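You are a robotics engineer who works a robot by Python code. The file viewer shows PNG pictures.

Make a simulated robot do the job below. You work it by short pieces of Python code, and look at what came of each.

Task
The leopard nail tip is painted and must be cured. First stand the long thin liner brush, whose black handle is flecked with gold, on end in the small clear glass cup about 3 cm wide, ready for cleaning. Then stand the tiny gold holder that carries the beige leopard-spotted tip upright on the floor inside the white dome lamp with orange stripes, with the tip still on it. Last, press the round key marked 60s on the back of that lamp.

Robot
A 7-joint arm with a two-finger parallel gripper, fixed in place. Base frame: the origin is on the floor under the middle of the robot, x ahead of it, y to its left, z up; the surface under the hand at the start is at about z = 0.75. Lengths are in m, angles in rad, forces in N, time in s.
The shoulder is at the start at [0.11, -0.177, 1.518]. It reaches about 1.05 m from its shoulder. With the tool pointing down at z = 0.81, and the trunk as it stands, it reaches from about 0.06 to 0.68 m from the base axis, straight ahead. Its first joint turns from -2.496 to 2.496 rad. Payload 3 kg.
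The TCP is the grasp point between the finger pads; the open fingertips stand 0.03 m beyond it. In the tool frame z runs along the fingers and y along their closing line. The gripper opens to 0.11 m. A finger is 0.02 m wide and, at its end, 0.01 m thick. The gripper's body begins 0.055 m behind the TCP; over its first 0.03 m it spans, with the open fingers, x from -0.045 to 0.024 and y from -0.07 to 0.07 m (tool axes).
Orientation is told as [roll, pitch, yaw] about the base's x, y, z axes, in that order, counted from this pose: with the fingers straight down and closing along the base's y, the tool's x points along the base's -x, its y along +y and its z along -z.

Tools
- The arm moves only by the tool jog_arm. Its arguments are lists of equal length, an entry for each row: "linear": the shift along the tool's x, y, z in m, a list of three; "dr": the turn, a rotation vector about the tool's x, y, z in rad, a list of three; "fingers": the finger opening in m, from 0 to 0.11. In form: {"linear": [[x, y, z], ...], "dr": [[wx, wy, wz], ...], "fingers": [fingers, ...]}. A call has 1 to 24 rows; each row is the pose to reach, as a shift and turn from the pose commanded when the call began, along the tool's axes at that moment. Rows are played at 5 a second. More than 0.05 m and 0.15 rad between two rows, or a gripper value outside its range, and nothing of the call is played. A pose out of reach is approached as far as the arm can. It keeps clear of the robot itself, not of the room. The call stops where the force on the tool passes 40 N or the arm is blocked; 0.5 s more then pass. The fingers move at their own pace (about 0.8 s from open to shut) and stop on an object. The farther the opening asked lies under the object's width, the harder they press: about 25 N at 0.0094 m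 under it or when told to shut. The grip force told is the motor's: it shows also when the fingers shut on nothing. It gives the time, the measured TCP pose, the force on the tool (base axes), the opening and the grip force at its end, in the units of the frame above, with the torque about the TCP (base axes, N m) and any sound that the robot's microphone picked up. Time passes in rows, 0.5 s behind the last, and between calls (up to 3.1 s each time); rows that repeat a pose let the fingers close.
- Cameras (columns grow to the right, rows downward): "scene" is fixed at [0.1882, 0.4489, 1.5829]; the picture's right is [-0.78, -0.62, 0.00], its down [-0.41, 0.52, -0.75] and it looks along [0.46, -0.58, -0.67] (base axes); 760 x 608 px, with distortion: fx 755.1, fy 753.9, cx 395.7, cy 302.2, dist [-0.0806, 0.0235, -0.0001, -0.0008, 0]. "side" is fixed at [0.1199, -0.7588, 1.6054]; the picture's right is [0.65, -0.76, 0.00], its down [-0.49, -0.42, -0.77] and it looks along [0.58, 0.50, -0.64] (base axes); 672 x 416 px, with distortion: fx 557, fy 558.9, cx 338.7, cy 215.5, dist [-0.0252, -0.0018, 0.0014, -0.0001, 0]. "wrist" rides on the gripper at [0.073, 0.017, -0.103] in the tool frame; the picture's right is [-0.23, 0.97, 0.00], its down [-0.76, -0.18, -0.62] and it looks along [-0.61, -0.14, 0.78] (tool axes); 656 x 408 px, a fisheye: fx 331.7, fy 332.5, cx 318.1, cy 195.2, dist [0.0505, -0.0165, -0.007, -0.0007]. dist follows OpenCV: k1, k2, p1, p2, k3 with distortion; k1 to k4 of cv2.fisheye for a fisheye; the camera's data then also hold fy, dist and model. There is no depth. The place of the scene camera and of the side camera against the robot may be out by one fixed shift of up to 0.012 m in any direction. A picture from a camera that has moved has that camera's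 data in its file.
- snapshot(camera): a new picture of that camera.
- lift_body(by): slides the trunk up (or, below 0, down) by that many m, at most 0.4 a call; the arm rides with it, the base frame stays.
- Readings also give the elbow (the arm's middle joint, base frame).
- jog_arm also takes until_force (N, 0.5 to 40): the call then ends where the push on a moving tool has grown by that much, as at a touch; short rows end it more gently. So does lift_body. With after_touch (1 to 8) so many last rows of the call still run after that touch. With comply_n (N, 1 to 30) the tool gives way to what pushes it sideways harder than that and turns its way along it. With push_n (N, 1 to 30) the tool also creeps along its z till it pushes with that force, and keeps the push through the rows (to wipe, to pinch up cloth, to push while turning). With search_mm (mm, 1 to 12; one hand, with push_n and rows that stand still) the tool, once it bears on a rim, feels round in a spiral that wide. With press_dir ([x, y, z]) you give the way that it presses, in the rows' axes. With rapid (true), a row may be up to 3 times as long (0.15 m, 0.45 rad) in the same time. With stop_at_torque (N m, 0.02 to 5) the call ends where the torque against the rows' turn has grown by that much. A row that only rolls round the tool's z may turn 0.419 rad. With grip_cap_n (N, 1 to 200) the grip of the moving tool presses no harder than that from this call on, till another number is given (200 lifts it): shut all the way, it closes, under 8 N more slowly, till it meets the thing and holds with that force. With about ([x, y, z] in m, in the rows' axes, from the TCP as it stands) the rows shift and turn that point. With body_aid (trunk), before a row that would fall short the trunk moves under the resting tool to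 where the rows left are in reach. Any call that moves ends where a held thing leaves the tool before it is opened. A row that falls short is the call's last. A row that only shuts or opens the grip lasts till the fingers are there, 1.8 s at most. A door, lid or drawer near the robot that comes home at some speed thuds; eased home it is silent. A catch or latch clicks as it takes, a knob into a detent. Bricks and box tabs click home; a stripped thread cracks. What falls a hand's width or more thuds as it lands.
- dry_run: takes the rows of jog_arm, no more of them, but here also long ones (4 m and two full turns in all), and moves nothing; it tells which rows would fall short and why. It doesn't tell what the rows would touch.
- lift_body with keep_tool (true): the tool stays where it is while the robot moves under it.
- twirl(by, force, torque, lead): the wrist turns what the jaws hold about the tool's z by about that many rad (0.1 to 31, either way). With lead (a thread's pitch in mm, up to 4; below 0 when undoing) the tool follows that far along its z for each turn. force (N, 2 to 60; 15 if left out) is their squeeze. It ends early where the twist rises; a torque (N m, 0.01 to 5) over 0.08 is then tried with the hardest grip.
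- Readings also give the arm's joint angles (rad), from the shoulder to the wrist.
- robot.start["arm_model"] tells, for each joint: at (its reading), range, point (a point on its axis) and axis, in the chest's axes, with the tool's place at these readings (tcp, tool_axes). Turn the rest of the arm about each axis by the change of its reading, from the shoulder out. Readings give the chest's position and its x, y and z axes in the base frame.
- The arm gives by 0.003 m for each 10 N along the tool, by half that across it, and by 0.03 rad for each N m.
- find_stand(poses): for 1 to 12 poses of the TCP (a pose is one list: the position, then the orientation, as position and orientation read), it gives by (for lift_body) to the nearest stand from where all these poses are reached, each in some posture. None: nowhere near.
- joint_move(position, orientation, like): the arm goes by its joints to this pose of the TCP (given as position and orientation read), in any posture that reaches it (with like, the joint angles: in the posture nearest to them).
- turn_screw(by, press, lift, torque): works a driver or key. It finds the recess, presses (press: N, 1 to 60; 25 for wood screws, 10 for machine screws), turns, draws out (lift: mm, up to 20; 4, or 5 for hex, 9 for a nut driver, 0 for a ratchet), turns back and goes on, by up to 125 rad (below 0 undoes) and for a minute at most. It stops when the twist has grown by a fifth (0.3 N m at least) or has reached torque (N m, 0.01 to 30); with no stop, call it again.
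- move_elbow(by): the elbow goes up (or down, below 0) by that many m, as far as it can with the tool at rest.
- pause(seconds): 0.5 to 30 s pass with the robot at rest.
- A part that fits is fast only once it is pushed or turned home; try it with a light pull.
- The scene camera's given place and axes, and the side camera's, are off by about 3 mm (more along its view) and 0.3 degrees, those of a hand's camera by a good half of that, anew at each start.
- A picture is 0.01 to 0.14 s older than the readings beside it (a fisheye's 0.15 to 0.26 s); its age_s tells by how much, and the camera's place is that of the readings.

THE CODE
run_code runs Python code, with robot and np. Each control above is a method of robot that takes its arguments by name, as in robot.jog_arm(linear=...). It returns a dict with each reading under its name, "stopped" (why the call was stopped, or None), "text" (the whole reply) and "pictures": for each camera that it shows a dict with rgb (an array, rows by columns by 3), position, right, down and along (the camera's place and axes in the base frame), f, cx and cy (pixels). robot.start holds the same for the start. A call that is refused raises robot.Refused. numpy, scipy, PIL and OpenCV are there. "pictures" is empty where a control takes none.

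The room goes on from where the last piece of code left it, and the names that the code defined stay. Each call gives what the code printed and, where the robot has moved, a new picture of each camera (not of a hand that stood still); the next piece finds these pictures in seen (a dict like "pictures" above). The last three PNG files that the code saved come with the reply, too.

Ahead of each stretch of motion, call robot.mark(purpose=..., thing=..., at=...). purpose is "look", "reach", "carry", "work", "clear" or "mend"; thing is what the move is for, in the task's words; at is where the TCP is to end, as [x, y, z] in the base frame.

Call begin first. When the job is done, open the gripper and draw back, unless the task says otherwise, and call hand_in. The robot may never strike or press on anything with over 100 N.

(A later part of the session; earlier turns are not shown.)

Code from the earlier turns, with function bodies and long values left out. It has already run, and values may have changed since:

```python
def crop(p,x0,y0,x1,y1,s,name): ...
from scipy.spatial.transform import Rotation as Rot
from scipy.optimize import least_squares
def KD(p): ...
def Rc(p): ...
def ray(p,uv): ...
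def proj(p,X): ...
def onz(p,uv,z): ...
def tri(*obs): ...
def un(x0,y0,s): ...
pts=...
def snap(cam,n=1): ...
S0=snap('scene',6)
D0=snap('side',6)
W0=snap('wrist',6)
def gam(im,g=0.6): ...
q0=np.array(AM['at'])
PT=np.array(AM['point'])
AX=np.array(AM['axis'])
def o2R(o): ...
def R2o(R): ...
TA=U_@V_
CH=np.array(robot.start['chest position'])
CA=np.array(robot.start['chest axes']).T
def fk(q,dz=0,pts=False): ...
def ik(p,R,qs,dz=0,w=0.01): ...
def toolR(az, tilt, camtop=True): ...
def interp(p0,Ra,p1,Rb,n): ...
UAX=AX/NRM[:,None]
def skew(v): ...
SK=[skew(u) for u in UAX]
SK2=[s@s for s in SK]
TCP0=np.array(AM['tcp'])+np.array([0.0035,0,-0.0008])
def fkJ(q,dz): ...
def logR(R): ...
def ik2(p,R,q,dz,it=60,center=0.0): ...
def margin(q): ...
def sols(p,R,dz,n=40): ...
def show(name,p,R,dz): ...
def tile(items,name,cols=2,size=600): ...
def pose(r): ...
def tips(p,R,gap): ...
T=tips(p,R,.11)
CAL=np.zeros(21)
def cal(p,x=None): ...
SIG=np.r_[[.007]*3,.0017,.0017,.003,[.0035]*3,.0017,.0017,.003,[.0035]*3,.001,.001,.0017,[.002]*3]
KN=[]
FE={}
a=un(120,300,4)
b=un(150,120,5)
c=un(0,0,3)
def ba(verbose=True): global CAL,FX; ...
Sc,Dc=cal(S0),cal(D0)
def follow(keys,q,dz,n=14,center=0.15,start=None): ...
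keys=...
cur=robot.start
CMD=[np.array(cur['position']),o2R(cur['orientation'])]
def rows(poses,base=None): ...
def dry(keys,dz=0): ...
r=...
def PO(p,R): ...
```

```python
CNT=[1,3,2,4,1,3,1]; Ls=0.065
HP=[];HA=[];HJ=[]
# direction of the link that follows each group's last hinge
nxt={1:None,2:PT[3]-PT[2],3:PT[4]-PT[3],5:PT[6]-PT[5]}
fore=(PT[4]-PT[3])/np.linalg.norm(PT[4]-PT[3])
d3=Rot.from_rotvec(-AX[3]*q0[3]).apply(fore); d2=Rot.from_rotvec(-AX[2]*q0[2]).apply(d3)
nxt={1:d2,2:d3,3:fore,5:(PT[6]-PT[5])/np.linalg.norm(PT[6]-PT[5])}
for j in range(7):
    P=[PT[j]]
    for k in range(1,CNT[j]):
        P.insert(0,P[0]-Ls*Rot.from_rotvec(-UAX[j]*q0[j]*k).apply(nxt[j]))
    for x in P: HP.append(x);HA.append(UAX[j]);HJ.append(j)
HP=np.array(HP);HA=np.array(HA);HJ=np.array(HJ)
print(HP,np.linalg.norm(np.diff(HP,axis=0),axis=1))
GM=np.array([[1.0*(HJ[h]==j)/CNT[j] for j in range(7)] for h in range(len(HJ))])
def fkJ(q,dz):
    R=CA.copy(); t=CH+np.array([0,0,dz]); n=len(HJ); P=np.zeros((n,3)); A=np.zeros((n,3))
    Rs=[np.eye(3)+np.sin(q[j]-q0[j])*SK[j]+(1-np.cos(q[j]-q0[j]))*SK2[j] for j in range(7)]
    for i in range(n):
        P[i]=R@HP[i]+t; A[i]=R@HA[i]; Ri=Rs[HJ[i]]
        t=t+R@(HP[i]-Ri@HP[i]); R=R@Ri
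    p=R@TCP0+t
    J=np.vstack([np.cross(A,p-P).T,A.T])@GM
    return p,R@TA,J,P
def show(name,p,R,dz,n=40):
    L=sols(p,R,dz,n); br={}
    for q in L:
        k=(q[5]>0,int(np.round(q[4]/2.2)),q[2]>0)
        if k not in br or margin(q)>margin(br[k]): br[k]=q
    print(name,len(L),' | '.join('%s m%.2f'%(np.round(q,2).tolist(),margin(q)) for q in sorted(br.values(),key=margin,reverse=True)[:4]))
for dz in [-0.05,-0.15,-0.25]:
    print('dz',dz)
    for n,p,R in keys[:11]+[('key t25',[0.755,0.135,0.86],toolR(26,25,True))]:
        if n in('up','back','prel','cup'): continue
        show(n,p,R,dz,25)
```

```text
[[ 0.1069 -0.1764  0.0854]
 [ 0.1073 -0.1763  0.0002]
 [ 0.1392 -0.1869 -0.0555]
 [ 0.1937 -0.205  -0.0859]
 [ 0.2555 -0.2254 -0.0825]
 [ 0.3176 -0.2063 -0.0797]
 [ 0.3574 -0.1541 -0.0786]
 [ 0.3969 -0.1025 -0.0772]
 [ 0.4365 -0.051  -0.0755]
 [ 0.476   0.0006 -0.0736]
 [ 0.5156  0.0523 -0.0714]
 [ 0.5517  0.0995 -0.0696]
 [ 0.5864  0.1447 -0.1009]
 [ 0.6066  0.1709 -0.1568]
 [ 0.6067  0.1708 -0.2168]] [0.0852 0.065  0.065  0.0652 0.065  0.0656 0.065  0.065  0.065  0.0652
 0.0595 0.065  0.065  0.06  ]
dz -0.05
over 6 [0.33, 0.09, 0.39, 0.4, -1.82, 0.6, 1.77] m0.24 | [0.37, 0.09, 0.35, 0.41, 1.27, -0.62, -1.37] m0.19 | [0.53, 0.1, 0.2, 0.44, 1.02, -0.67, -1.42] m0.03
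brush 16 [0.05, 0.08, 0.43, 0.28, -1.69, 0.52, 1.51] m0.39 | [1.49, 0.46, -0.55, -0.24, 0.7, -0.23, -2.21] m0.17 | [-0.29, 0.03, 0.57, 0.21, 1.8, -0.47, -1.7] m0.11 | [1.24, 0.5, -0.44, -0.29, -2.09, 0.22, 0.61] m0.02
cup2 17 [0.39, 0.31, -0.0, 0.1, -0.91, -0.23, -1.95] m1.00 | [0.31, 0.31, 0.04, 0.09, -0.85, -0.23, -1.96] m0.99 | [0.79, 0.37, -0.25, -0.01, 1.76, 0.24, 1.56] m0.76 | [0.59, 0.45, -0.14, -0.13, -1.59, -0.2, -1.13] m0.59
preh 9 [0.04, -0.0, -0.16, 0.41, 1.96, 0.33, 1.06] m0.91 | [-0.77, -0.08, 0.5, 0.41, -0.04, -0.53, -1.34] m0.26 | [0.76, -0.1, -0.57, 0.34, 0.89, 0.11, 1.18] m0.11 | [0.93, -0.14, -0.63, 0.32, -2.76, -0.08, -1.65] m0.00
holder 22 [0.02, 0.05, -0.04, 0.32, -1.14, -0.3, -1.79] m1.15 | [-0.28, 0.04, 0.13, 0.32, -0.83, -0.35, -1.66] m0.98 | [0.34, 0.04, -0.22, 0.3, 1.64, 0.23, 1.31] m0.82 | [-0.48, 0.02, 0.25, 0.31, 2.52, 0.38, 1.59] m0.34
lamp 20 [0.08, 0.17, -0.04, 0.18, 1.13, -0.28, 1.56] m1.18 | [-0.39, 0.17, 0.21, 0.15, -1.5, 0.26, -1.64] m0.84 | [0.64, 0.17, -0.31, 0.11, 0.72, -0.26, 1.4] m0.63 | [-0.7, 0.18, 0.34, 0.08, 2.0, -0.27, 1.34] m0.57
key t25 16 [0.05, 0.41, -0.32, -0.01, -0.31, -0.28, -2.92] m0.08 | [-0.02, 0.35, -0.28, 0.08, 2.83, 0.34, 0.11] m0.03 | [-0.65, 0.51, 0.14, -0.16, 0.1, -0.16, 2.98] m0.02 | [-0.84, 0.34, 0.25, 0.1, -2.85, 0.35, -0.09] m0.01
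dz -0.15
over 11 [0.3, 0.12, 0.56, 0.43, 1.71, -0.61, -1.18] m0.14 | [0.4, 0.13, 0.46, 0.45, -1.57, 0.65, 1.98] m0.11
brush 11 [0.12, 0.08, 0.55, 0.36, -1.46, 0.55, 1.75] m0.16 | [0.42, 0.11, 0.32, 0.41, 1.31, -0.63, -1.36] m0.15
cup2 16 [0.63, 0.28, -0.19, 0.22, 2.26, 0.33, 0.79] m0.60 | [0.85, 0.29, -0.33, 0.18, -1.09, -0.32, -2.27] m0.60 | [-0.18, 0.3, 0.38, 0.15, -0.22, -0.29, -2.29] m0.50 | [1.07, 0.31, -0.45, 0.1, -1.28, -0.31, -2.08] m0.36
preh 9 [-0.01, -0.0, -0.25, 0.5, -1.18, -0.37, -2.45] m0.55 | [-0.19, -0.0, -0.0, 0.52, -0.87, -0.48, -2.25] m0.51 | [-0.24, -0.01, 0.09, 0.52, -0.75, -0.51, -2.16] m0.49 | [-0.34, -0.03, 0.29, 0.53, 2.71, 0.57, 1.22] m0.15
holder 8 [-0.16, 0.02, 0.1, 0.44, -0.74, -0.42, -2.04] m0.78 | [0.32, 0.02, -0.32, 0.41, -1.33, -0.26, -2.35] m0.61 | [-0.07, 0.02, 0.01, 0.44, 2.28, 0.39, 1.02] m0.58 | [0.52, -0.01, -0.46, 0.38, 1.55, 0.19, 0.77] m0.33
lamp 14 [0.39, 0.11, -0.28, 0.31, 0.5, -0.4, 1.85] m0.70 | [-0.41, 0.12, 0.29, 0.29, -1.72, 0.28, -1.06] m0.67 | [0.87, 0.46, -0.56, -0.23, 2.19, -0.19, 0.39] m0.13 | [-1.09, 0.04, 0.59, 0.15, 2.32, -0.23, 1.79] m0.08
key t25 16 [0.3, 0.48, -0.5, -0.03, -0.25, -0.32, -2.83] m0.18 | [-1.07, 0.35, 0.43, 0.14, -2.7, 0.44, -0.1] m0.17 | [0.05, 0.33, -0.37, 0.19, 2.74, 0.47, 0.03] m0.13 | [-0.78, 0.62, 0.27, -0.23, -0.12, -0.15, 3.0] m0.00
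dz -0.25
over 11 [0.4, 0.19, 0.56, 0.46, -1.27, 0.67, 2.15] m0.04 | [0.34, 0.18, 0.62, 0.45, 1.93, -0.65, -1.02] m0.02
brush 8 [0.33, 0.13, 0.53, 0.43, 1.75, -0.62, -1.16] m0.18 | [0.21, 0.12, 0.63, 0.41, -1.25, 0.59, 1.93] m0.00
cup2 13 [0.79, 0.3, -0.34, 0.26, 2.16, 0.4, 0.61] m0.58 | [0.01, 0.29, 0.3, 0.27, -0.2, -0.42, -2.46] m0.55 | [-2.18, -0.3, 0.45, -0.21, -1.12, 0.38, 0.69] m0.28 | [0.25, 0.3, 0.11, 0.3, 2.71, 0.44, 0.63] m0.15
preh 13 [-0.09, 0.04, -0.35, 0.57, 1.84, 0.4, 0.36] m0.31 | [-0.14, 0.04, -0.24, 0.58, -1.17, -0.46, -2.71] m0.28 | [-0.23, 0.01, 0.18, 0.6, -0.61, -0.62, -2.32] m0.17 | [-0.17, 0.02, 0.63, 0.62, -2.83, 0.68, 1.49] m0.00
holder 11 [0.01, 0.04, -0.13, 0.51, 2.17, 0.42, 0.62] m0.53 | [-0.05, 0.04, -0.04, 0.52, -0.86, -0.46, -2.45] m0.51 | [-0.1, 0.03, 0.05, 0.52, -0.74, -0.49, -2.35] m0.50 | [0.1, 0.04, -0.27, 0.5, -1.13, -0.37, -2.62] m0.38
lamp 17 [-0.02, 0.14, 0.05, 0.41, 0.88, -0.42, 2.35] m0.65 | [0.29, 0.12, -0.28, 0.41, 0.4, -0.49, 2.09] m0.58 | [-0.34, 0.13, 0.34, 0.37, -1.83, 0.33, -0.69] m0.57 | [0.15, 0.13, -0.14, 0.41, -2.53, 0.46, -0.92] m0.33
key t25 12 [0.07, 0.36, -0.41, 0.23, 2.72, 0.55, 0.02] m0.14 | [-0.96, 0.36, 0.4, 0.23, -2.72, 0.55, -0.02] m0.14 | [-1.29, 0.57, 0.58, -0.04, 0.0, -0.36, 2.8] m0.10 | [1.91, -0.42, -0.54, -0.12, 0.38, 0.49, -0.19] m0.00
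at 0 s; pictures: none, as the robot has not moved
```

```python
TZ=0.749
B0=FX['brush butt'].copy(); B1=FX['ferrule tip'].copy(); bd=(B0-B1); bd[2]=0; bd/=np.linalg.norm(bd); baz=np.degrees(np.arctan2(bd[1],bd[0]))
def best(p,R,qs,dz,n=30):
    q,e=ik2(np.array(p,float),R,np.array(qs,float),dz)
    for i in range(n): q,e=ik2(np.array(p,float),R,q,dz,center=0.3)
    return q,e
G=B0-bd*0.105
for dz in [0,-0.04,-0.07]:
    for al in [15,25,35]:
        R=toolR(baz,al,False); p=np.r_[G[:2],TZ+0.006]-R[:,2]*0.03
        for up in (0,0.06):
            q,e=best(p+[0,0,up],R,[0.3,0.08,0.3,0.3,1.3,-0.55,-1.5],dz); P=fkJ(q,dz)[3]
            print(dz,al,up,np.round(q,2),'e%.3f m%.2f'%(e,margin(q)),np.round(P[[5,7,9,11]],2).tolist())
    for n,p,R,qs in [('cup',[0.755,-0.59,0.865],toolR(-50,65),[0.39,0.31,0,0.1,-0.9,-0.23,-1.95]),('holder',[0.625,-0.34,0.77],toolR(-50,62),[0,0.05,0,0.3,-1.1,-0.3,-1.8]),('lamp',[0.73,0.015,0.775],toolR(51,62),[-0.39,0.17,0.21,0.15,-1.5,0.26,-1.64])]:
        q,e=best(p,R,qs,dz); print(dz,n,np.round(q,2),'e%.3f m%.2f'%(e,margin(q)),np.round(fkJ(q,dz)[3][[5,7,9,11]],2).tolist())
```

```text
0 15 0 [ 0.05  0.07  0.34  0.34  0.91 -0.53 -1.39] e0.000 m0.46 [[0.15, -0.2, 1.18], [0.19, -0.28, 1.09], [0.3, -0.34, 1.05], [0.42, -0.36, 1.05]]
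0 15 0.06 [ 0.11  0.07  0.39  0.4   1.03 -0.58 -1.27] e0.000 m0.31 [[0.15, -0.21, 1.18], [0.18, -0.3, 1.1], [0.29, -0.36, 1.07], [0.41, -0.37, 1.1]]
0 25 0 [ 0.15  0.09  0.32  0.31  1.04 -0.52 -1.57] e0.000 m0.48 [[0.16, -0.2, 1.18], [0.19, -0.29, 1.09], [0.29, -0.36, 1.04], [0.41, -0.4, 1.04]]
0 25 0.06 [ 0.2   0.08  0.36  0.37  1.15 -0.56 -1.42] e0.000 m0.35 [[0.15, -0.21, 1.18], [0.18, -0.3, 1.1], [0.28, -0.37, 1.07], [0.4, -0.4, 1.09]]
0 35 0 [ 0.24  0.11  0.28  0.27  1.14 -0.53 -1.76] e0.000 m0.46 [[0.17, -0.21, 1.19], [0.2, -0.29, 1.09], [0.29, -0.37, 1.03], [0.4, -0.43, 1.02]]
0 35 0.06 [ 0.27  0.1   0.34  0.33  1.26 -0.56 -1.58] e0.000 m0.35 [[0.16, -0.21, 1.18], [0.18, -0.3, 1.09], [0.27, -0.38, 1.06], [0.39, -0.43, 1.07]]
0 cup [ 0.39  0.34  0.03 -0.03 -2.05 -0.14 -0.84] e0.024 m0.81 [[0.27, -0.25, 1.26], [0.37, -0.3, 1.19], [0.47, -0.34, 1.11], [0.55, -0.39, 1.04]]
0 holder [-0.24  0.07  0.09  0.24 -1.04 -0.3  -1.46] e0.000 m1.07 [[0.15, -0.17, 1.18], [0.2, -0.19, 1.06], [0.29, -0.18, 0.97], [0.41, -0.17, 0.92]]
0 lamp [-0.15  0.27  0.06 -0.01 -1.4   0.26 -2.21] e0.008 m0.79 [[0.25, -0.16, 1.23], [0.35, -0.16, 1.14], [0.44, -0.16, 1.05], [0.53, -0.16, 0.96]]
-0.04 15 0 [ 0.09  0.07  0.37  0.38  0.99 -0.56 -1.31] e0.000 m0.36 [[0.15, -0.2, 1.14], [0.18, -0.29, 1.06], [0.29, -0.35, 1.02], [0.41, -0.37, 1.05]]
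-0.04 15 0.06 [ 0.16  0.08  0.41  0.43  1.12 -0.61 -1.19] e0.000 m0.22 [[0.15, -0.21, 1.14], [0.18, -0.31, 1.07], [0.29, -0.37, 1.06], [0.41, -0.38, 1.1]]
-0.04 25 0 [ 0.18  0.08  0.35  0.35  1.12 -0.55 -1.47] e0.000 m0.39 [[0.15, -0.21, 1.14], [0.18, -0.3, 1.05], [0.28, -0.37, 1.02], [0.4, -0.4, 1.03]]
-0.04 25 0.06 [ 0.24  0.09  0.39  0.4   1.23 -0.59 -1.33] e0.000 m0.27 [[0.15, -0.21, 1.14], [0.18, -0.31, 1.06], [0.28, -0.38, 1.04], [0.39, -0.41, 1.08]]
-0.04 35 0 [ 0.26  0.1   0.32  0.31  1.22 -0.55 -1.64] e0.000 m0.39 [[0.16, -0.21, 1.14], [0.19, -0.3, 1.05], [0.28, -0.38, 1.01], [0.39, -0.43, 1.01]]
-0.04 35 0.06 [ 0.31  0.1   0.36  0.36  1.33 -0.59 -1.48] e0.000 m0.28 [[0.15, -0.22, 1.14], [0.18, -0.31, 1.06], [0.27, -0.39, 1.03], [0.38, -0.44, 1.06]]
-0.04 cup [ 0.18  0.3   0.15  0.05 -1.27 -0.11 -1.51] e0.000 m0.96 [[0.26, -0.21, 1.2], [0.35, -0.27, 1.12], [0.45, -0.33, 1.06], [0.55, -0.38, 1.01]]
-0.04 holder [-0.14  0.05  0.05  0.31 -1.   -0.32 -1.68] e0.000 m1.08 [[0.14, -0.18, 1.14], [0.18, -0.18, 1.01], [0.28, -0.18, 0.94], [0.4, -0.17, 0.91]]
-0.04 lamp [-0.38  0.2   0.18  0.11 -1.46  0.26 -1.78] e0.000 m0.90 [[0.22, -0.15, 1.16], [0.31, -0.16, 1.07], [0.41, -0.17, 0.99], [0.52, -0.17, 0.93]]
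-0.07 15 0 [ 0.12  0.07  0.39  0.41  1.05 -0.59 -1.25] e0.000 m0.29 [[0.15, -0.21, 1.11], [0.18, -0.3, 1.03], [0.29, -0.36, 1.01], [0.41, -0.37, 1.04]]
-0.07 15 0.06 [ 0.19  0.09  0.43  0.45  1.18 -0.63 -1.14] e0.000 m0.16 [[0.15, -0.21, 1.12], [0.18, -0.32, 1.05], [0.29, -0.38, 1.04], [0.41, -0.38, 1.09]]
-0.07 25 0 [ 0.21  0.08  0.37  0.38  1.17 -0.57 -1.4 ] e0.000 m0.33 [[0.15, -0.21, 1.11], [0.18, -0.3, 1.03], [0.28, -0.38, 1.0], [0.4, -0.41, 1.03]]
-0.07 25 0.06 [ 0.27  0.09  0.41  0.42  1.29 -0.61 -1.27] e0.000 m0.21 [[0.15, -0.22, 1.12], [0.18, -0.32, 1.04], [0.28, -0.39, 1.03], [0.39, -0.41, 1.07]]
-0.07 35 0 [ 0.28  0.1   0.34  0.34  1.27 -0.57 -1.56] e0.000 m0.34 [[0.16, -0.21, 1.11], [0.18, -0.3, 1.03], [0.27, -0.39, 0.99], [0.39, -0.44, 1.0]]
-0.07 35 0.06 [ 0.34  0.1   0.38  0.39  1.38 -0.6  -1.41] e0.000 m0.23 [[0.16, -0.22, 1.12], [0.17, -0.32, 1.04], [0.27, -0.4, 1.02], [0.38, -0.44, 1.05]]
-0.07 cup [ 0.16  0.26  0.17  0.13 -0.77 -0.15 -2.  ] e0.000 m0.93 [[0.25, -0.21, 1.15], [0.33, -0.27, 1.07], [0.44, -0.33, 1.02], [0.55, -0.38, 0.99]]
-0.07 holder [-0.1   0.04  0.03  0.35 -0.96 -0.34 -1.83] e0.000 m1.03 [[0.13, -0.18, 1.1], [0.17, -0.18, 0.98], [0.28, -0.18, 0.91], [0.4, -0.17, 0.9]]
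-0.07 lamp [-0.46  0.17  0.24  0.16 -1.51  0.26 -1.55] e0.000 m0.78 [[0.2, -0.15, 1.13], [0.29, -0.17, 1.03], [0.4, -0.18, 0.97], [0.52, -0.17, 0.93]]
at 0 s; pictures: none, as the robot has not moved
```

```python
AL=28; dz=-0.06
Rg=toolR(baz,AL,False)
# lowest finger corner 1 mm over the desk; brush axis crosses the pad near that corner
def low(p,R): return min((p+R@np.array([x,0,.03]))[2] for x in(-.01,.01))
pg=np.r_[G[:2],0.78]-np.r_[Rg[:2,2],0]*0.03; pg[2]+=TZ+0.001-low(pg,Rg)
pre=pg+[0,0,0.035]-Rg[:,2]*0.02
qpre,e=best(pre,Rg,[0.3,0.08,0.3,0.3,1.3,-0.55,-1.5],dz); print(pg,pre,qpre,e,margin(qpre))
for s in np.linspace(0,1,11):
    p,R,J,P=fkJ(q0+(qpre-q0)*s,dz); print('%.1f'%s,p,R[:,2],np.round(P[[7,11]],2).tolist(),'cam',p+R@[.073,.017,-.103])
```

```text
[ 0.5299 -0.3113  0.7812] [ 0.5267 -0.3201  0.8338] [ 0.2915  0.0934  0.3896  0.398   1.2852 -0.5994 -1.3678] 4.5506935524247114e-05 0.24388853336045288
0.0 [0.6121 0.1697 1.0201] [ 0.0005 -0.0002 -1.    ] [[0.4, -0.1, 1.3], [0.55, 0.1, 1.3]] cam [0.5391 0.1868 1.123 ]
0.1 [0.6499 0.1644 1.0265] [-0.0995  0.2315 -0.9677] [[0.41, -0.13, 1.27], [0.61, 0.04, 1.29]] cam [0.5871 0.1536 1.1368]
0.2 [0.6926 0.135  1.0235] [-0.1218  0.4335 -0.8929] [[0.42, -0.15, 1.23], [0.64, -0.03, 1.26]] cam [0.632  0.0987 1.1295]
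0.3 [0.7305 0.083  1.008 ] [-0.0778  0.5835 -0.8084] [[0.42, -0.17, 1.2], [0.66, -0.11, 1.22]] cam [0.6646 0.0283 1.1022]
0.4 [0.7544 0.0136 0.981 ] [ 0.0087  0.6725 -0.7401] [[0.41, -0.2, 1.16], [0.66, -0.18, 1.18]] cam [ 0.6787 -0.0511  1.0605]
0.5 [ 0.758  -0.0649  0.9473] [ 0.1092  0.7033 -0.7024] [[0.38, -0.23, 1.12], [0.63, -0.26, 1.13]] cam [ 0.6723 -0.1333  1.0121]
0.6 [ 0.7399 -0.1435  0.913 ] [ 0.198   0.6874 -0.6988] [[0.35, -0.25, 1.09], [0.59, -0.32, 1.1]] cam [ 0.6471 -0.2131  0.9656]
0.7 [ 0.7026 -0.2135  0.8833] [ 0.2561  0.6401 -0.7243] [[0.31, -0.27, 1.06], [0.54, -0.37, 1.07]] cam [ 0.6078 -0.286   0.9279]
0.8 [ 0.6514 -0.2683  0.861 ] [ 0.2721  0.5767 -0.7703] [[0.27, -0.29, 1.05], [0.48, -0.4, 1.06]] cam [ 0.5613 -0.3477  0.9034]
0.9 [ 0.5917 -0.304   0.8454] [ 0.2406  0.5085 -0.8268] [[0.22, -0.3, 1.04], [0.43, -0.42, 1.06]] cam [ 0.5144 -0.3938  0.8923]
1.0 [ 0.5267 -0.3201  0.8338] [ 0.1597  0.4415 -0.8829] [[0.17, -0.31, 1.05], [0.39, -0.43, 1.06]] cam [ 0.4724 -0.4204  0.8905]
at 0 s; pictures: none, as the robot has not moved
```

```python
LOG=[]
def after(r,cmd=None):
    global cur,CMD,DZ
    cur=r; LOG.append(r); p,R=pose(r)
    DZ=r['chest position'][2]-CH[2]
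    if cmd is not None and not r['stopped'] and np.linalg.norm(cmd[0]-p)<0.004: CMD=[np.array(cmd[0]),cmd[1]]
    else: CMD=[p,R]
    print(r['text'])
    if cmd is not None: print('err',p-cmd[0],logR(R@cmd[1].T))
    pm,Rm=fkJ(np.array(r['joint angles']),DZ)[:2]; print('model err',pm-p,'DZ %.4f'%DZ)
    return r
def snapn(cam,n=4):
    p=snap(cam,n); p['name']=cam; return p
robot.mark(purpose='reach',thing='liner brush',at=pg.tolist())
tgt=pre+[0,0,0.06]
r=after(robot.joint_move(position=tgt.tolist(),orientation=R2o(Rg).tolist(),like=qpre.tolist()),(tgt,Rg))
```

```text
time_s: 6.1
position: [0.5258, -0.3205, 0.8925]
orientation: [-0.002, -0.49, 1.224]
contact_force: [0.2, 0.4, 0.2]
moment: [-0.02, -0.02, 0.0]
finger_gap: 0.11
gripper_force: 0.0
joint angles: [0.258, 0.087, 0.421, 0.4, 1.34, -0.586, -1.346]
elbow: [0.2709, -0.3974, 1.092]
trunk travel left (down, up): [-0.825, 0.065]
chest position: [0.002, -0.0025, 1.4321]
chest axes: [[1.0, 0.0, -0.0011], [0.0, 1.0, 0.0022], [0.0011, -0.0022, 1.0]]
err [-0.0009 -0.0004 -0.0013] [ 0.0006 -0.0021 -0.0009]
model err [0.0012 0.0048 0.0034] DZ -0.0017
at 6 s; pictures: scene, wrist, side
```

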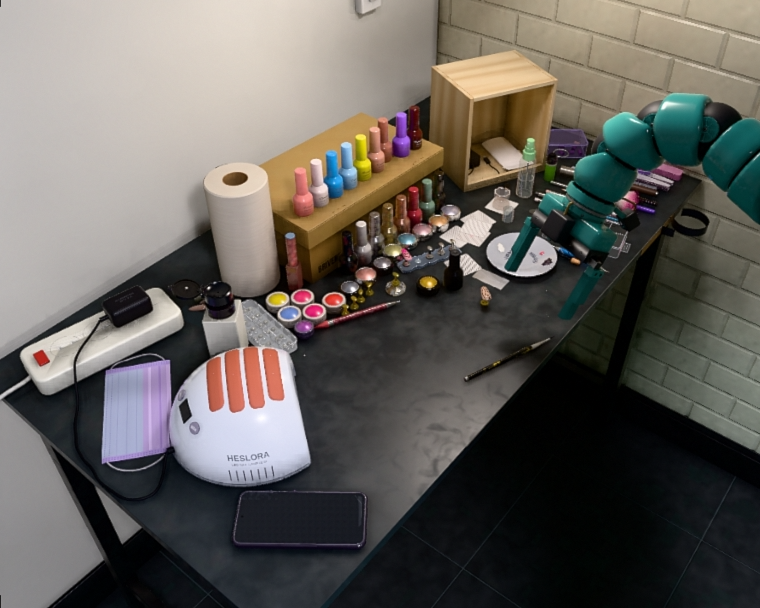

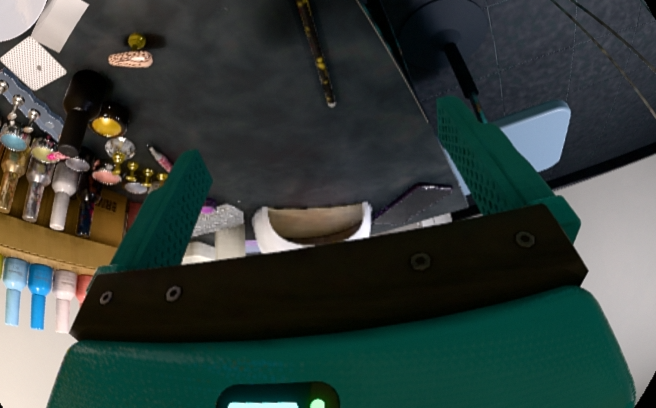

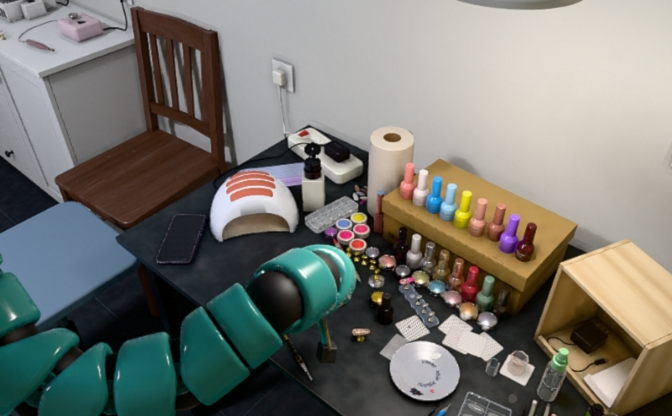

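```python
S1=snapn('scene',6); D1=snapn('side',6); W1=snapn('wrist',6)
p,R=pose(cur); T1=tips(p,R,.11)
L=[B0+(B1-B0)*s for s in np.linspace(0,1,9)]
tile([(cal(W1),320,60,60,.6,[L]),(cal(W1),133,52,30,.7,[[FX['holder base']]]),(cal(W1),313,225,70,.7),(cal(S1),515,262,25,.7,[T1]),(cal(S1),570,308,25,.6,[T1]),(cal(S1),188,415,25,.9)],'a.png',3,520)
print(proj(cal(W1),[B0,FX['holder base'],FX['red tip']]),proj(cal(S1),T1))
```

```text
[[328.0072 100.6187]
 [133.2584  37.7451]
 [146.2622 145.2151]] [[508.6109 271.8868]
 [504.3992 268.1824]
 [517.3929 272.7897]
 [513.1849 269.1247]
 [558.1684 315.5642]
 [562.9856 319.8186]
 [566.8529 315.9584]
 [571.6554 320.159 ]]
at 6 s; pictures: a.png
```

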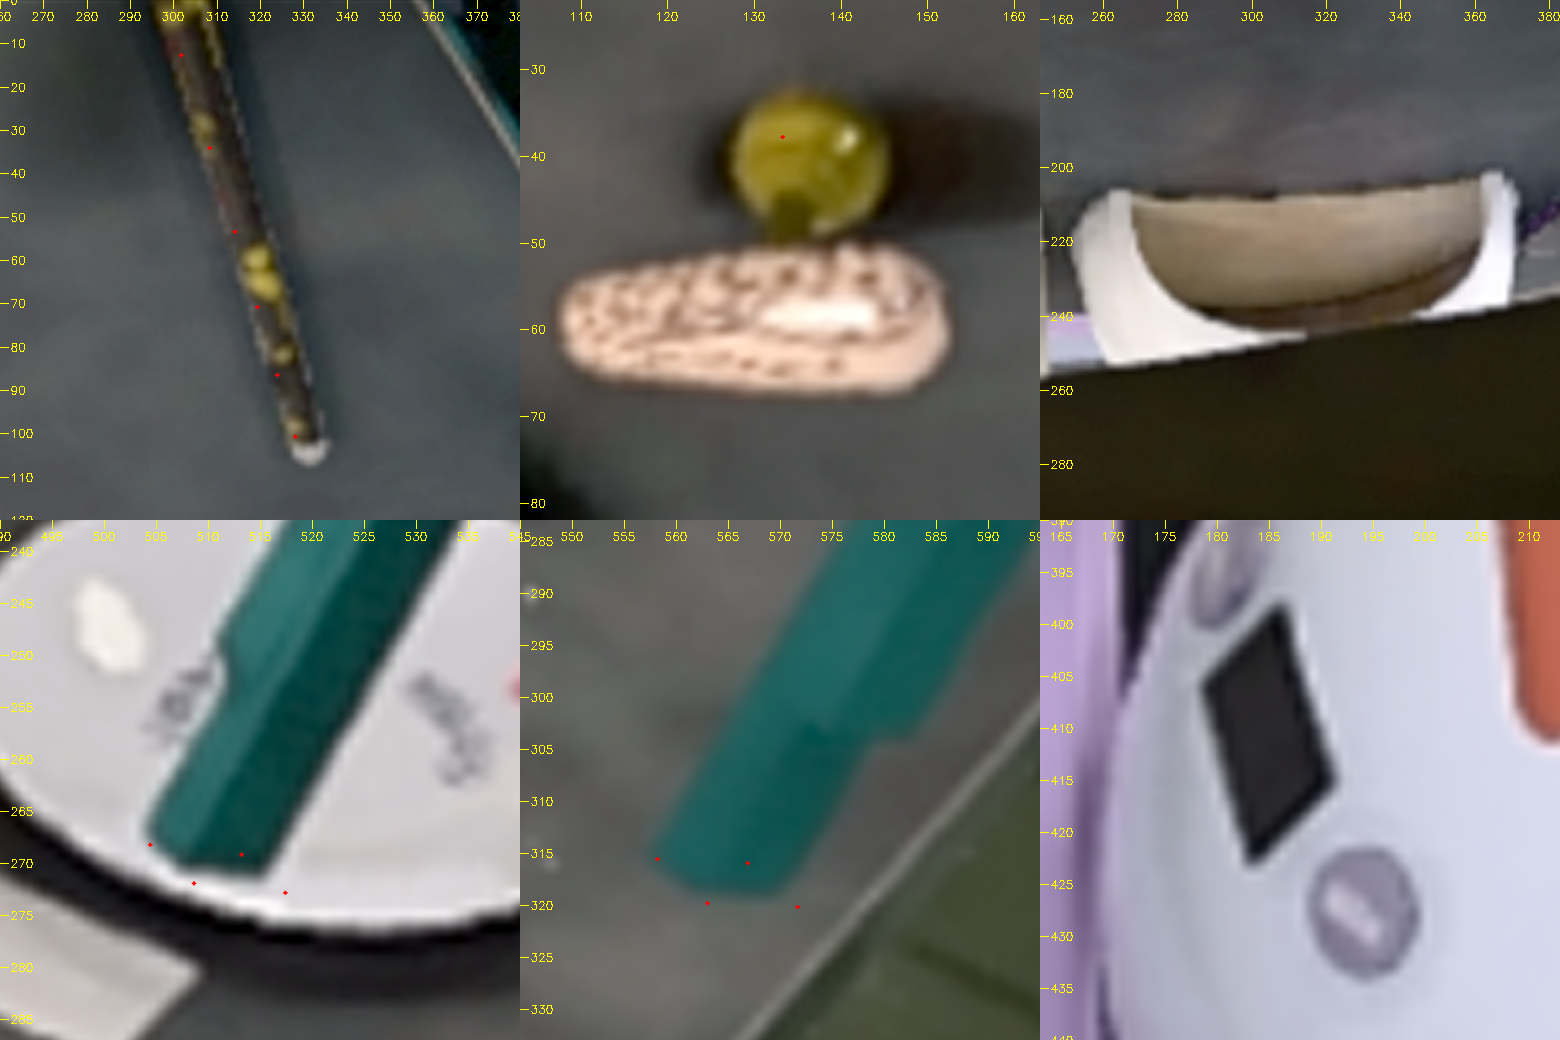

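```python
FE['brush butt'].append((W1,(331.2,103.8))); FE['holder base'].append((W1,(136.3,40.5)))
def tips(p,R,gap,hw=.0093):
    return np.array([p+R@np.array([x,s*(gap/2+t),0.03]) for s in(-1,1) for x in(-hw,hw) for t in (0,.01)])
T=tips(*pose(robot.start),.111); T1=tips(*pose(cur),.111)
KN=[]
for pic,idx,uv in [(S0,0,(262.8,335.2)),(S0,2,(276.3,344.2)),(S0,6,(187.8,413.5)),(S0,5,(167.3,410.5)),
 (D0,1,(171,122)),(D0,3,(162.3,126)),(D0,4,(135.4,102.3)),(D0,6,(127,106)),
 (W0,0,(212.3,180.5)),(W0,2,(196.7,148.3)),(W0,4,(437.7,136)),(W0,6,(436.3,97.2))]:
    KN.append((pic,uv,T[idx],1.0 if pic is not W0 else 2.0))
for idx,uv in [(0,(508.3,270.5)),(2,(515.3,271.8)),(4,(557.5,316)),(7,(569.8,319))]: KN.append((S1,uv,T1[idx],1.0))
b=un(150,120,5)
FE['lampL']=[(S0,(310.3,464.5)),(D0,b(350,608)),(W1,(365,201))]
FE['lampR']=[(D0,b(712,563)),(W1,(264,206))]
FE['gold']=[(S0,pts['gold'][0]),(W1,(107,126))]; del FE['gold']
FE['nail far']=[(S0,(483.3,285.8)),(D0,(370,331.1)),(W1,(107.5,58.5))]
FE['nail near']=[(D0,(351.8,331.6)),(W1,(152.3,60))]
ba()
Sc,Dc,Wc=cal(S0),cal(D0),cal(W1)
hb=FX['holder base']
print('base width',np.linalg.norm(onz(Wc,(127.6,40.5),hb[2])-onz(Wc,(145.3,40.5),hb[2])),np.linalg.norm(onz(Wc,(136,32.6),hb[2])-onz(Wc,(136.5,49),hb[2])))
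for uv in [(303.5,0),(310,28),(319.5,60),(328.5,95)]: print(onz(Wc,uv,0.7535))
print('brush w',np.linalg.norm(onz(Wc,(303.8,28),0.7535)-onz(Wc,(316,26),0.7535)),np.linalg.norm(onz(Wc,(324.5,95),0.7535)-onz(Wc,(333,93),0.7535)))
tile([(cal(W1),320,60,60,.45,[[FX['brush butt']+(FX['ferrule tip']-FX['brush butt'])*s for s in np.linspace(0,1,9)]]),(cal(S0),508,360,50,.6)],'a.png',2,750)
```

```text
shift [-0.0012  0.0035 -0.0081] scene [ 0.0002 -0.0002  0.0029 -0.0024  0.0013  0.0019] side [-0.001  -0.0002  0.0008  0.001  -0.0041  0.003 ] wrist [ 0.0011  0.0005  0.0005  0.0004 -0.0003  0.0008]
known res [[-0.2, 1.0], [-0.4, 0.2], [0.5, -0.5], [-1.0, -0.8], [-0.1, -0.0], [0.6, -0.2], [-0.3, 0.3], [0.2, 0.0], [1.1, -0.3], [1.5, 1.2], [-1.1, -0.1], [-1.5, 2.1], [-0.3, 0.9], [0.8, 0.5], [0.5, -0.7], [1.1, 0.9]]
brush butt [ 0.5685 -0.1975  0.7551] [[0.3, 0.0], [-0.4, -0.5], [0.1, 0.2], [-0.1, -0.2]]
ferrule tip [ 0.514  -0.3488  0.7541] [[-0.6, -0.1], [0.0, 0.2], [-0.5, -0.3]]
holder base [ 0.6409 -0.3569  0.7517] [[0.0, -0.5], [0.1, -0.2], [0.3, -0.0], [0.2, -0.2]]
red tip [ 0.7497 -0.2694  0.7561] [[-0.6, 0.1], [0.3, -0.1], [-0.7, -0.4]]
plate white [ 0.6938 -0.4888  0.7593] [[0.0, 0.1], [-0.0, 0.0], [0.0, 0.2]]
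cup rim [ 0.7707 -0.61    0.7822] [[-0.3, 0.0], [-0.1, 0.2], [-0.3, 0.2]]
key1 [0.7563 0.139  0.825 ] [[0.6, 0.2], [0.4, 0.5]]
stripe1a [0.6893 0.0467 0.8445] [[0.4, -0.3], [0.1, -0.0], [0.5, -0.1]]
switch [1.0583 0.1806 0.7904] [[0.0, 0.0], [0.0, -0.1]]
spray [ 0.7568 -0.673   0.8698] [[-0.1, -0.1], [-0.0, 0.1]]
plate red [ 0.6305 -0.5221  0.7575] [[0.0, 0.0], [0.0, -0.0]]
lampL [0.6459 0.0532 0.751 ] [[-0.4, -0.4], [0.0, 0.3], [0.4, -0.2]]
lampR [ 0.7726 -0.0497  0.7516] [[-0.3, 0.1], [-0.2, 0.0]]
nail far [ 0.6529 -0.3697  0.7714] [[0.2, 0.4], [0.1, 0.1], [-0.1, 0.2]]
nail near [ 0.6293 -0.3449  0.7736] [[-0.1, -0.3], [-0.1, -0.1]]
base width 0.013875923177264635 0.016086299334016424
[ 0.5284 -0.3035  0.7535]
[ 0.538  -0.2806  0.7535]
[ 0.5492 -0.2492  0.7535]
[ 0.5651 -0.2077  0.7535]
brush w 0.008829938827552973 0.007849387110864525
at 6 s; pictures: a.png
```

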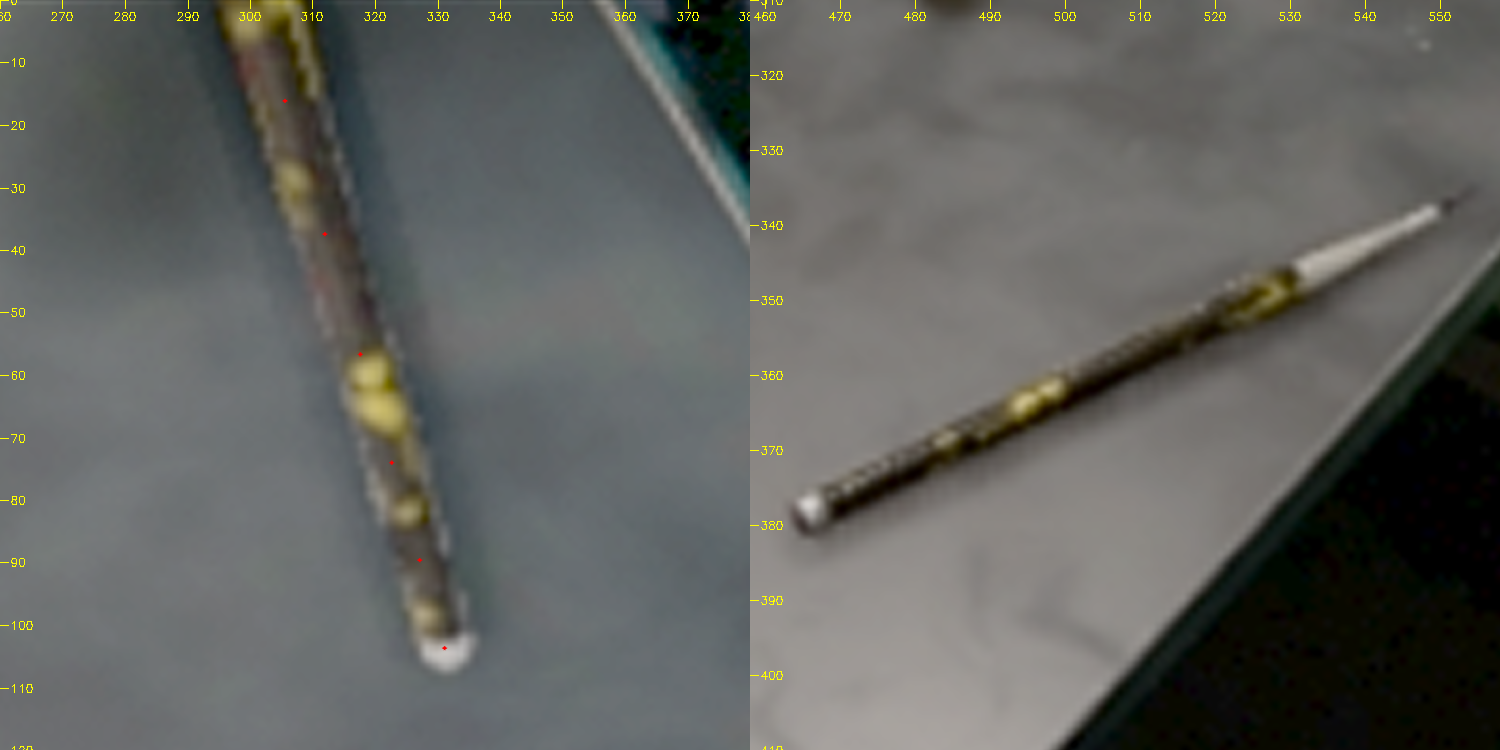

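```python
TZ=0.750
B0=FX['brush butt'].copy(); B1=FX['ferrule tip'].copy(); bd=(B0-B1); bd[2]=0; bd/=np.linalg.norm(bd); baz=np.degrees(np.arctan2(bd[1],bd[0]))
def low(p,R): return min((p+R@np.array([x,0,.03]))[2] for x in(-.0095,.0095))
Rg=toolR(baz,AL,False)
G=B0-bd*0.100
pg=np.r_[G[:2],0.78]-np.r_[Rg[:2,2],0]*0.03; pg[2]+=TZ+0.0007-low(pg,Rg); print(baz,pg)
robot.mark(purpose='reach',thing='liner brush',at=pg.tolist())
r=after(robot.lift_body(by=-0.06))
W2=snapn('wrist',6); S2=snapn('scene',4)
L=[B0+(B1-B0)*s for s in np.linspace(0,1,9)]
tile([(cal(W2),325,80,80,.5,[L]),(cal(W2),120,115,35,.7,[[FX['holder base'],FX['nail far'],FX['nail near']]])],'a.png',2,750)
```

```text
70.19501659289769 [ 0.5298 -0.3048  0.7816]
time_s: 7.4
position: [0.5269, -0.3208, 0.8334]
orientation: [0.003, -0.491, 1.222]
contact_force: [0.4, 0.3, 0.5]
moment: [0.01, 0.02, -0.01]
finger_gap: 0.11
gripper_force: 0.1
joint angles: [0.227, 0.086, 0.443, 0.393, 1.381, -0.579, -1.342]
elbow: [0.2728, -0.3974, 1.0393]
trunk travel left (down, up): [-0.765, 0.125]
chest position: [0.0012, -0.0027, 1.3719]
chest axes: [[1.0, 0.0, -0.0011], [0.0, 1.0, 0.0021], [0.0011, -0.0021, 1.0]]
model err [0.0012 0.0057 0.0036] DZ -0.0619
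at 7 s; pictures: scene, wrist, side, a.png
```

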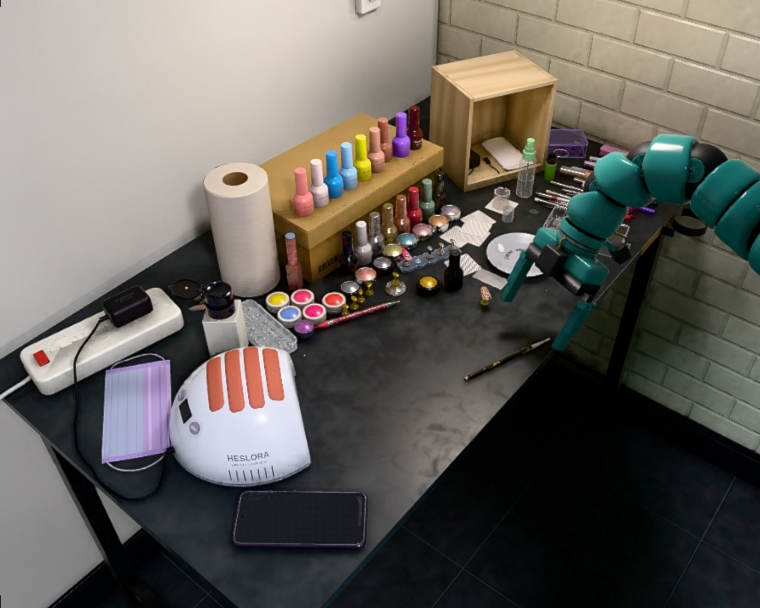

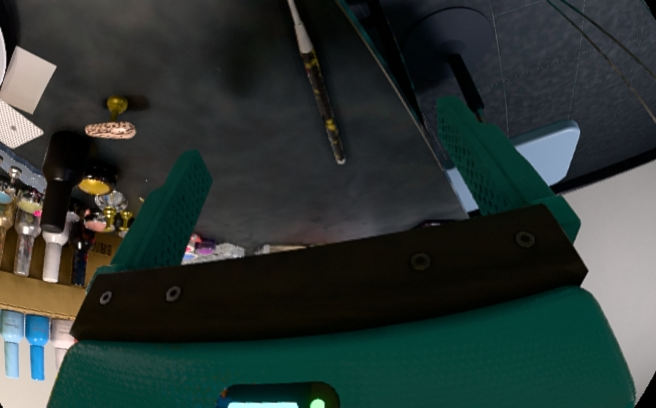

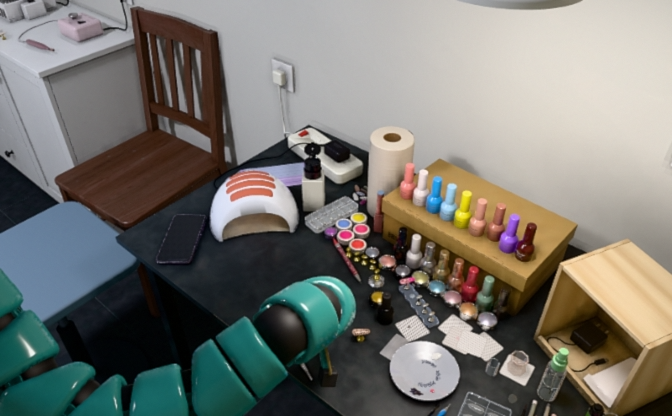

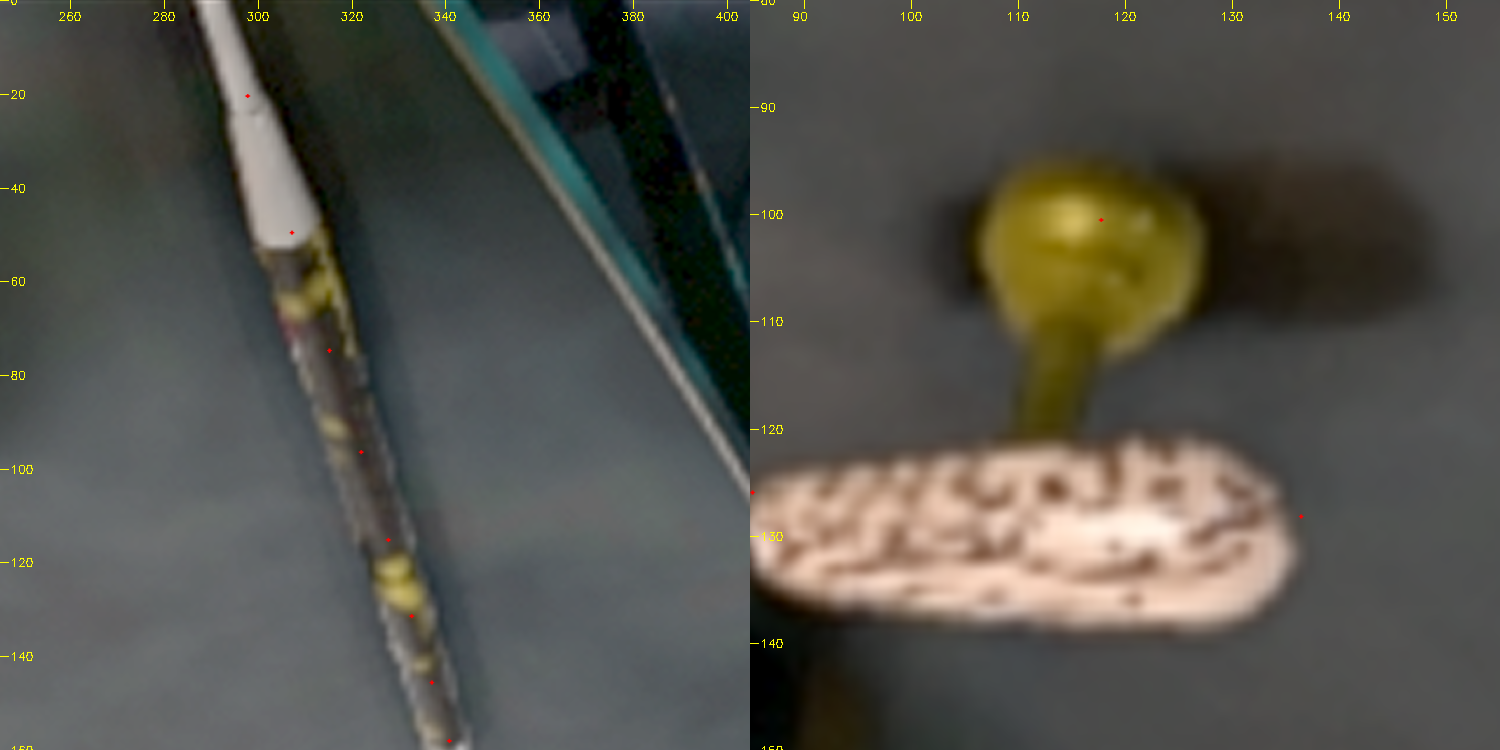

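```python
def ease(n):
    s=np.arange(1,n+1)/n; return s*s*(3-2*s)
def seg(p0,Ra,p1,Rb,g0,g1,n,e=True):
    rv=Rot.from_matrix(Rb@Ra.T).as_rotvec(); ss=ease(n) if e else np.arange(1,n+1)/n
    return [(p0+(p1-p0)*s,Rot.from_rotvec(rv*s).as_matrix()@Ra,g0+(g1-g0)*s) for s in ss]
def jog(poses,**kw):
    r=robot.jog_arm(**rows(poses),**kw); return after(r,(poses[-1][0],poses[-1][1]))
p1=pg+[0,0,0.004]
P=[(p,R,0.03) for p,R,g in seg(CMD[0],CMD[1],p1,Rg,.11,.03,6)]
r=jog(P)
r=jog(seg(CMD[0],CMD[1],pg-[0,0,0.003],Rg,.03,.03,10,False),until_force=1.5)
print('low corner',low(*pose(cur)))
```

```text
time_s: 9.1
position: [0.5284, -0.3035, 0.7844]
orientation: [-0.002, -0.487, 1.225]
contact_force: [-0.3, 0.5, 0.4]
moment: [-0.01, 0.02, 0.04]
finger_gap: 0.0302
gripper_force: 0.0
joint angles: [0.141, 0.072, 0.414, 0.363, 1.293, -0.543, -1.408]
elbow: [0.2751, -0.3788, 1.0112]
joints allow a turn about the tool's z of: [4.363, -1.571]
trunk travel left (down, up): [-0.765, 0.125]
chest position: [0.0013, -0.0027, 1.372]
chest axes: [[1.0, 0.0, -0.0011], [0.0, 1.0, 0.0021], [0.0011, -0.0021, 1.0]]
err [-0.0014  0.0013 -0.0012] [-0.0022 -0.0011 -0.0011]
model err [0.0024 0.0029 0.0041] DZ -0.0618
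time_s: 11.3
position: [0.5291, -0.3048, 0.7823]
orientation: [-0.001, -0.486, 1.225]
contact_force: [0.4, 0.7, 0.8]
moment: [0.0, 0.03, 0.0]
finger_gap: 0.0302
gripper_force: 0.1
joint angles: [0.138, 0.07, 0.412, 0.36, 1.288, -0.541, -1.419]
elbow: [0.2743, -0.3747, 1.0103]
joints allow a turn about the tool's z of: [4.363, -1.571]
trunk travel left (down, up): [-0.765, 0.125]
chest position: [0.0012, -0.0026, 1.372]
chest axes: [[1.0, 0.0, -0.0011], [0.0, 1.0, 0.0021], [0.0011, -0.0021, 1.0]]
stopped in row 9: the force on the tool changed by as much as was asked; the commanded pose now lies on the row's line, as far along as the tool got
err [-0.0007  0.      0.0037] [-0.0028  0.0001 -0.0006]
model err [-0.0014  0.0039  0.0006] DZ -0.0618
low corner 0.7513363826975544
at 11 s; pictures: scene, wrist, side
```

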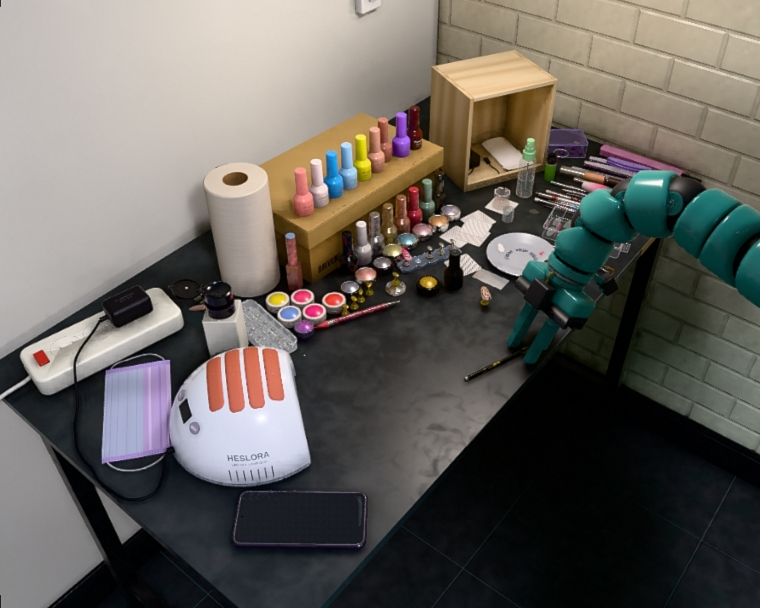

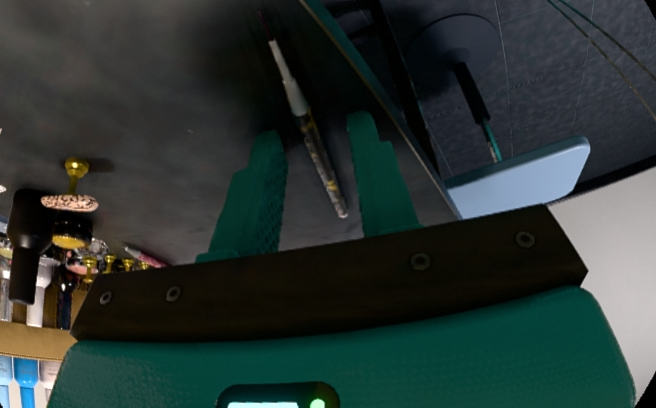

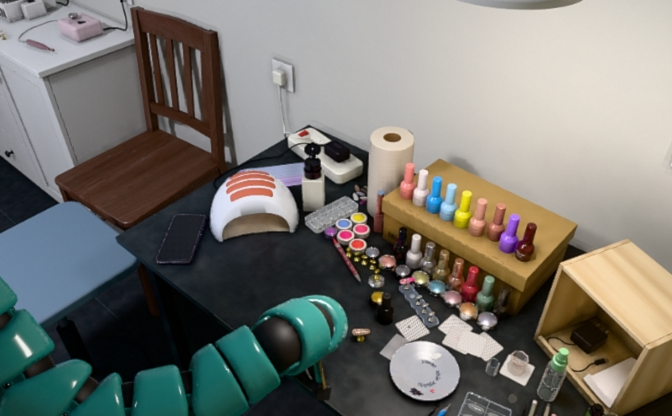

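```python
W3=snapn('wrist',8)
pgr=CMD[0]+[0,0,0.0003]
r=jog([(pgr,CMD[1],0.0)],grip_cap_n=15)
W4=snapn('wrist',6); S4=snapn('scene',4); grasp=pose(cur)
tile([(cal(W3),72,187,40,.7,[[FX['holder base'],FX['nail far'],FX['nail near']]]),(cal(W4),310,115,115,.5,[[B0+(B1-B0)*s for s in np.linspace(0,1,9)]])],'a.png',2,750)
```

```text
time_s: 12.8
position: [0.5286, -0.3046, 0.7807]
orientation: [0.001, -0.484, 1.225]
contact_force: [-0.6, -0.1, -0.3]
moment: [-0.01, -0.02, -0.02]
finger_gap: 0.0065
gripper_force: 20.8
joint angles: [0.14, 0.07, 0.412, 0.361, 1.29, -0.541, -1.414]
elbow: [0.272, -0.3772, 1.011]
joints allow a turn about the tool's z of: [4.363, -1.571]
trunk travel left (down, up): [-0.765, 0.125]
chest position: [0.0013, -0.0027, 1.372]
chest axes: [[1.0, 0.0, -0.0011], [0.0, 1.0, 0.0021], [0.0011, -0.0021, 1.0]]
err [-0.0005  0.0002 -0.0019] [-0.0013  0.0023  0.0009]
model err [-0.0004  0.0041  0.0033] DZ -0.0618
at 13 s; pictures: scene, wrist, side, a.png
```

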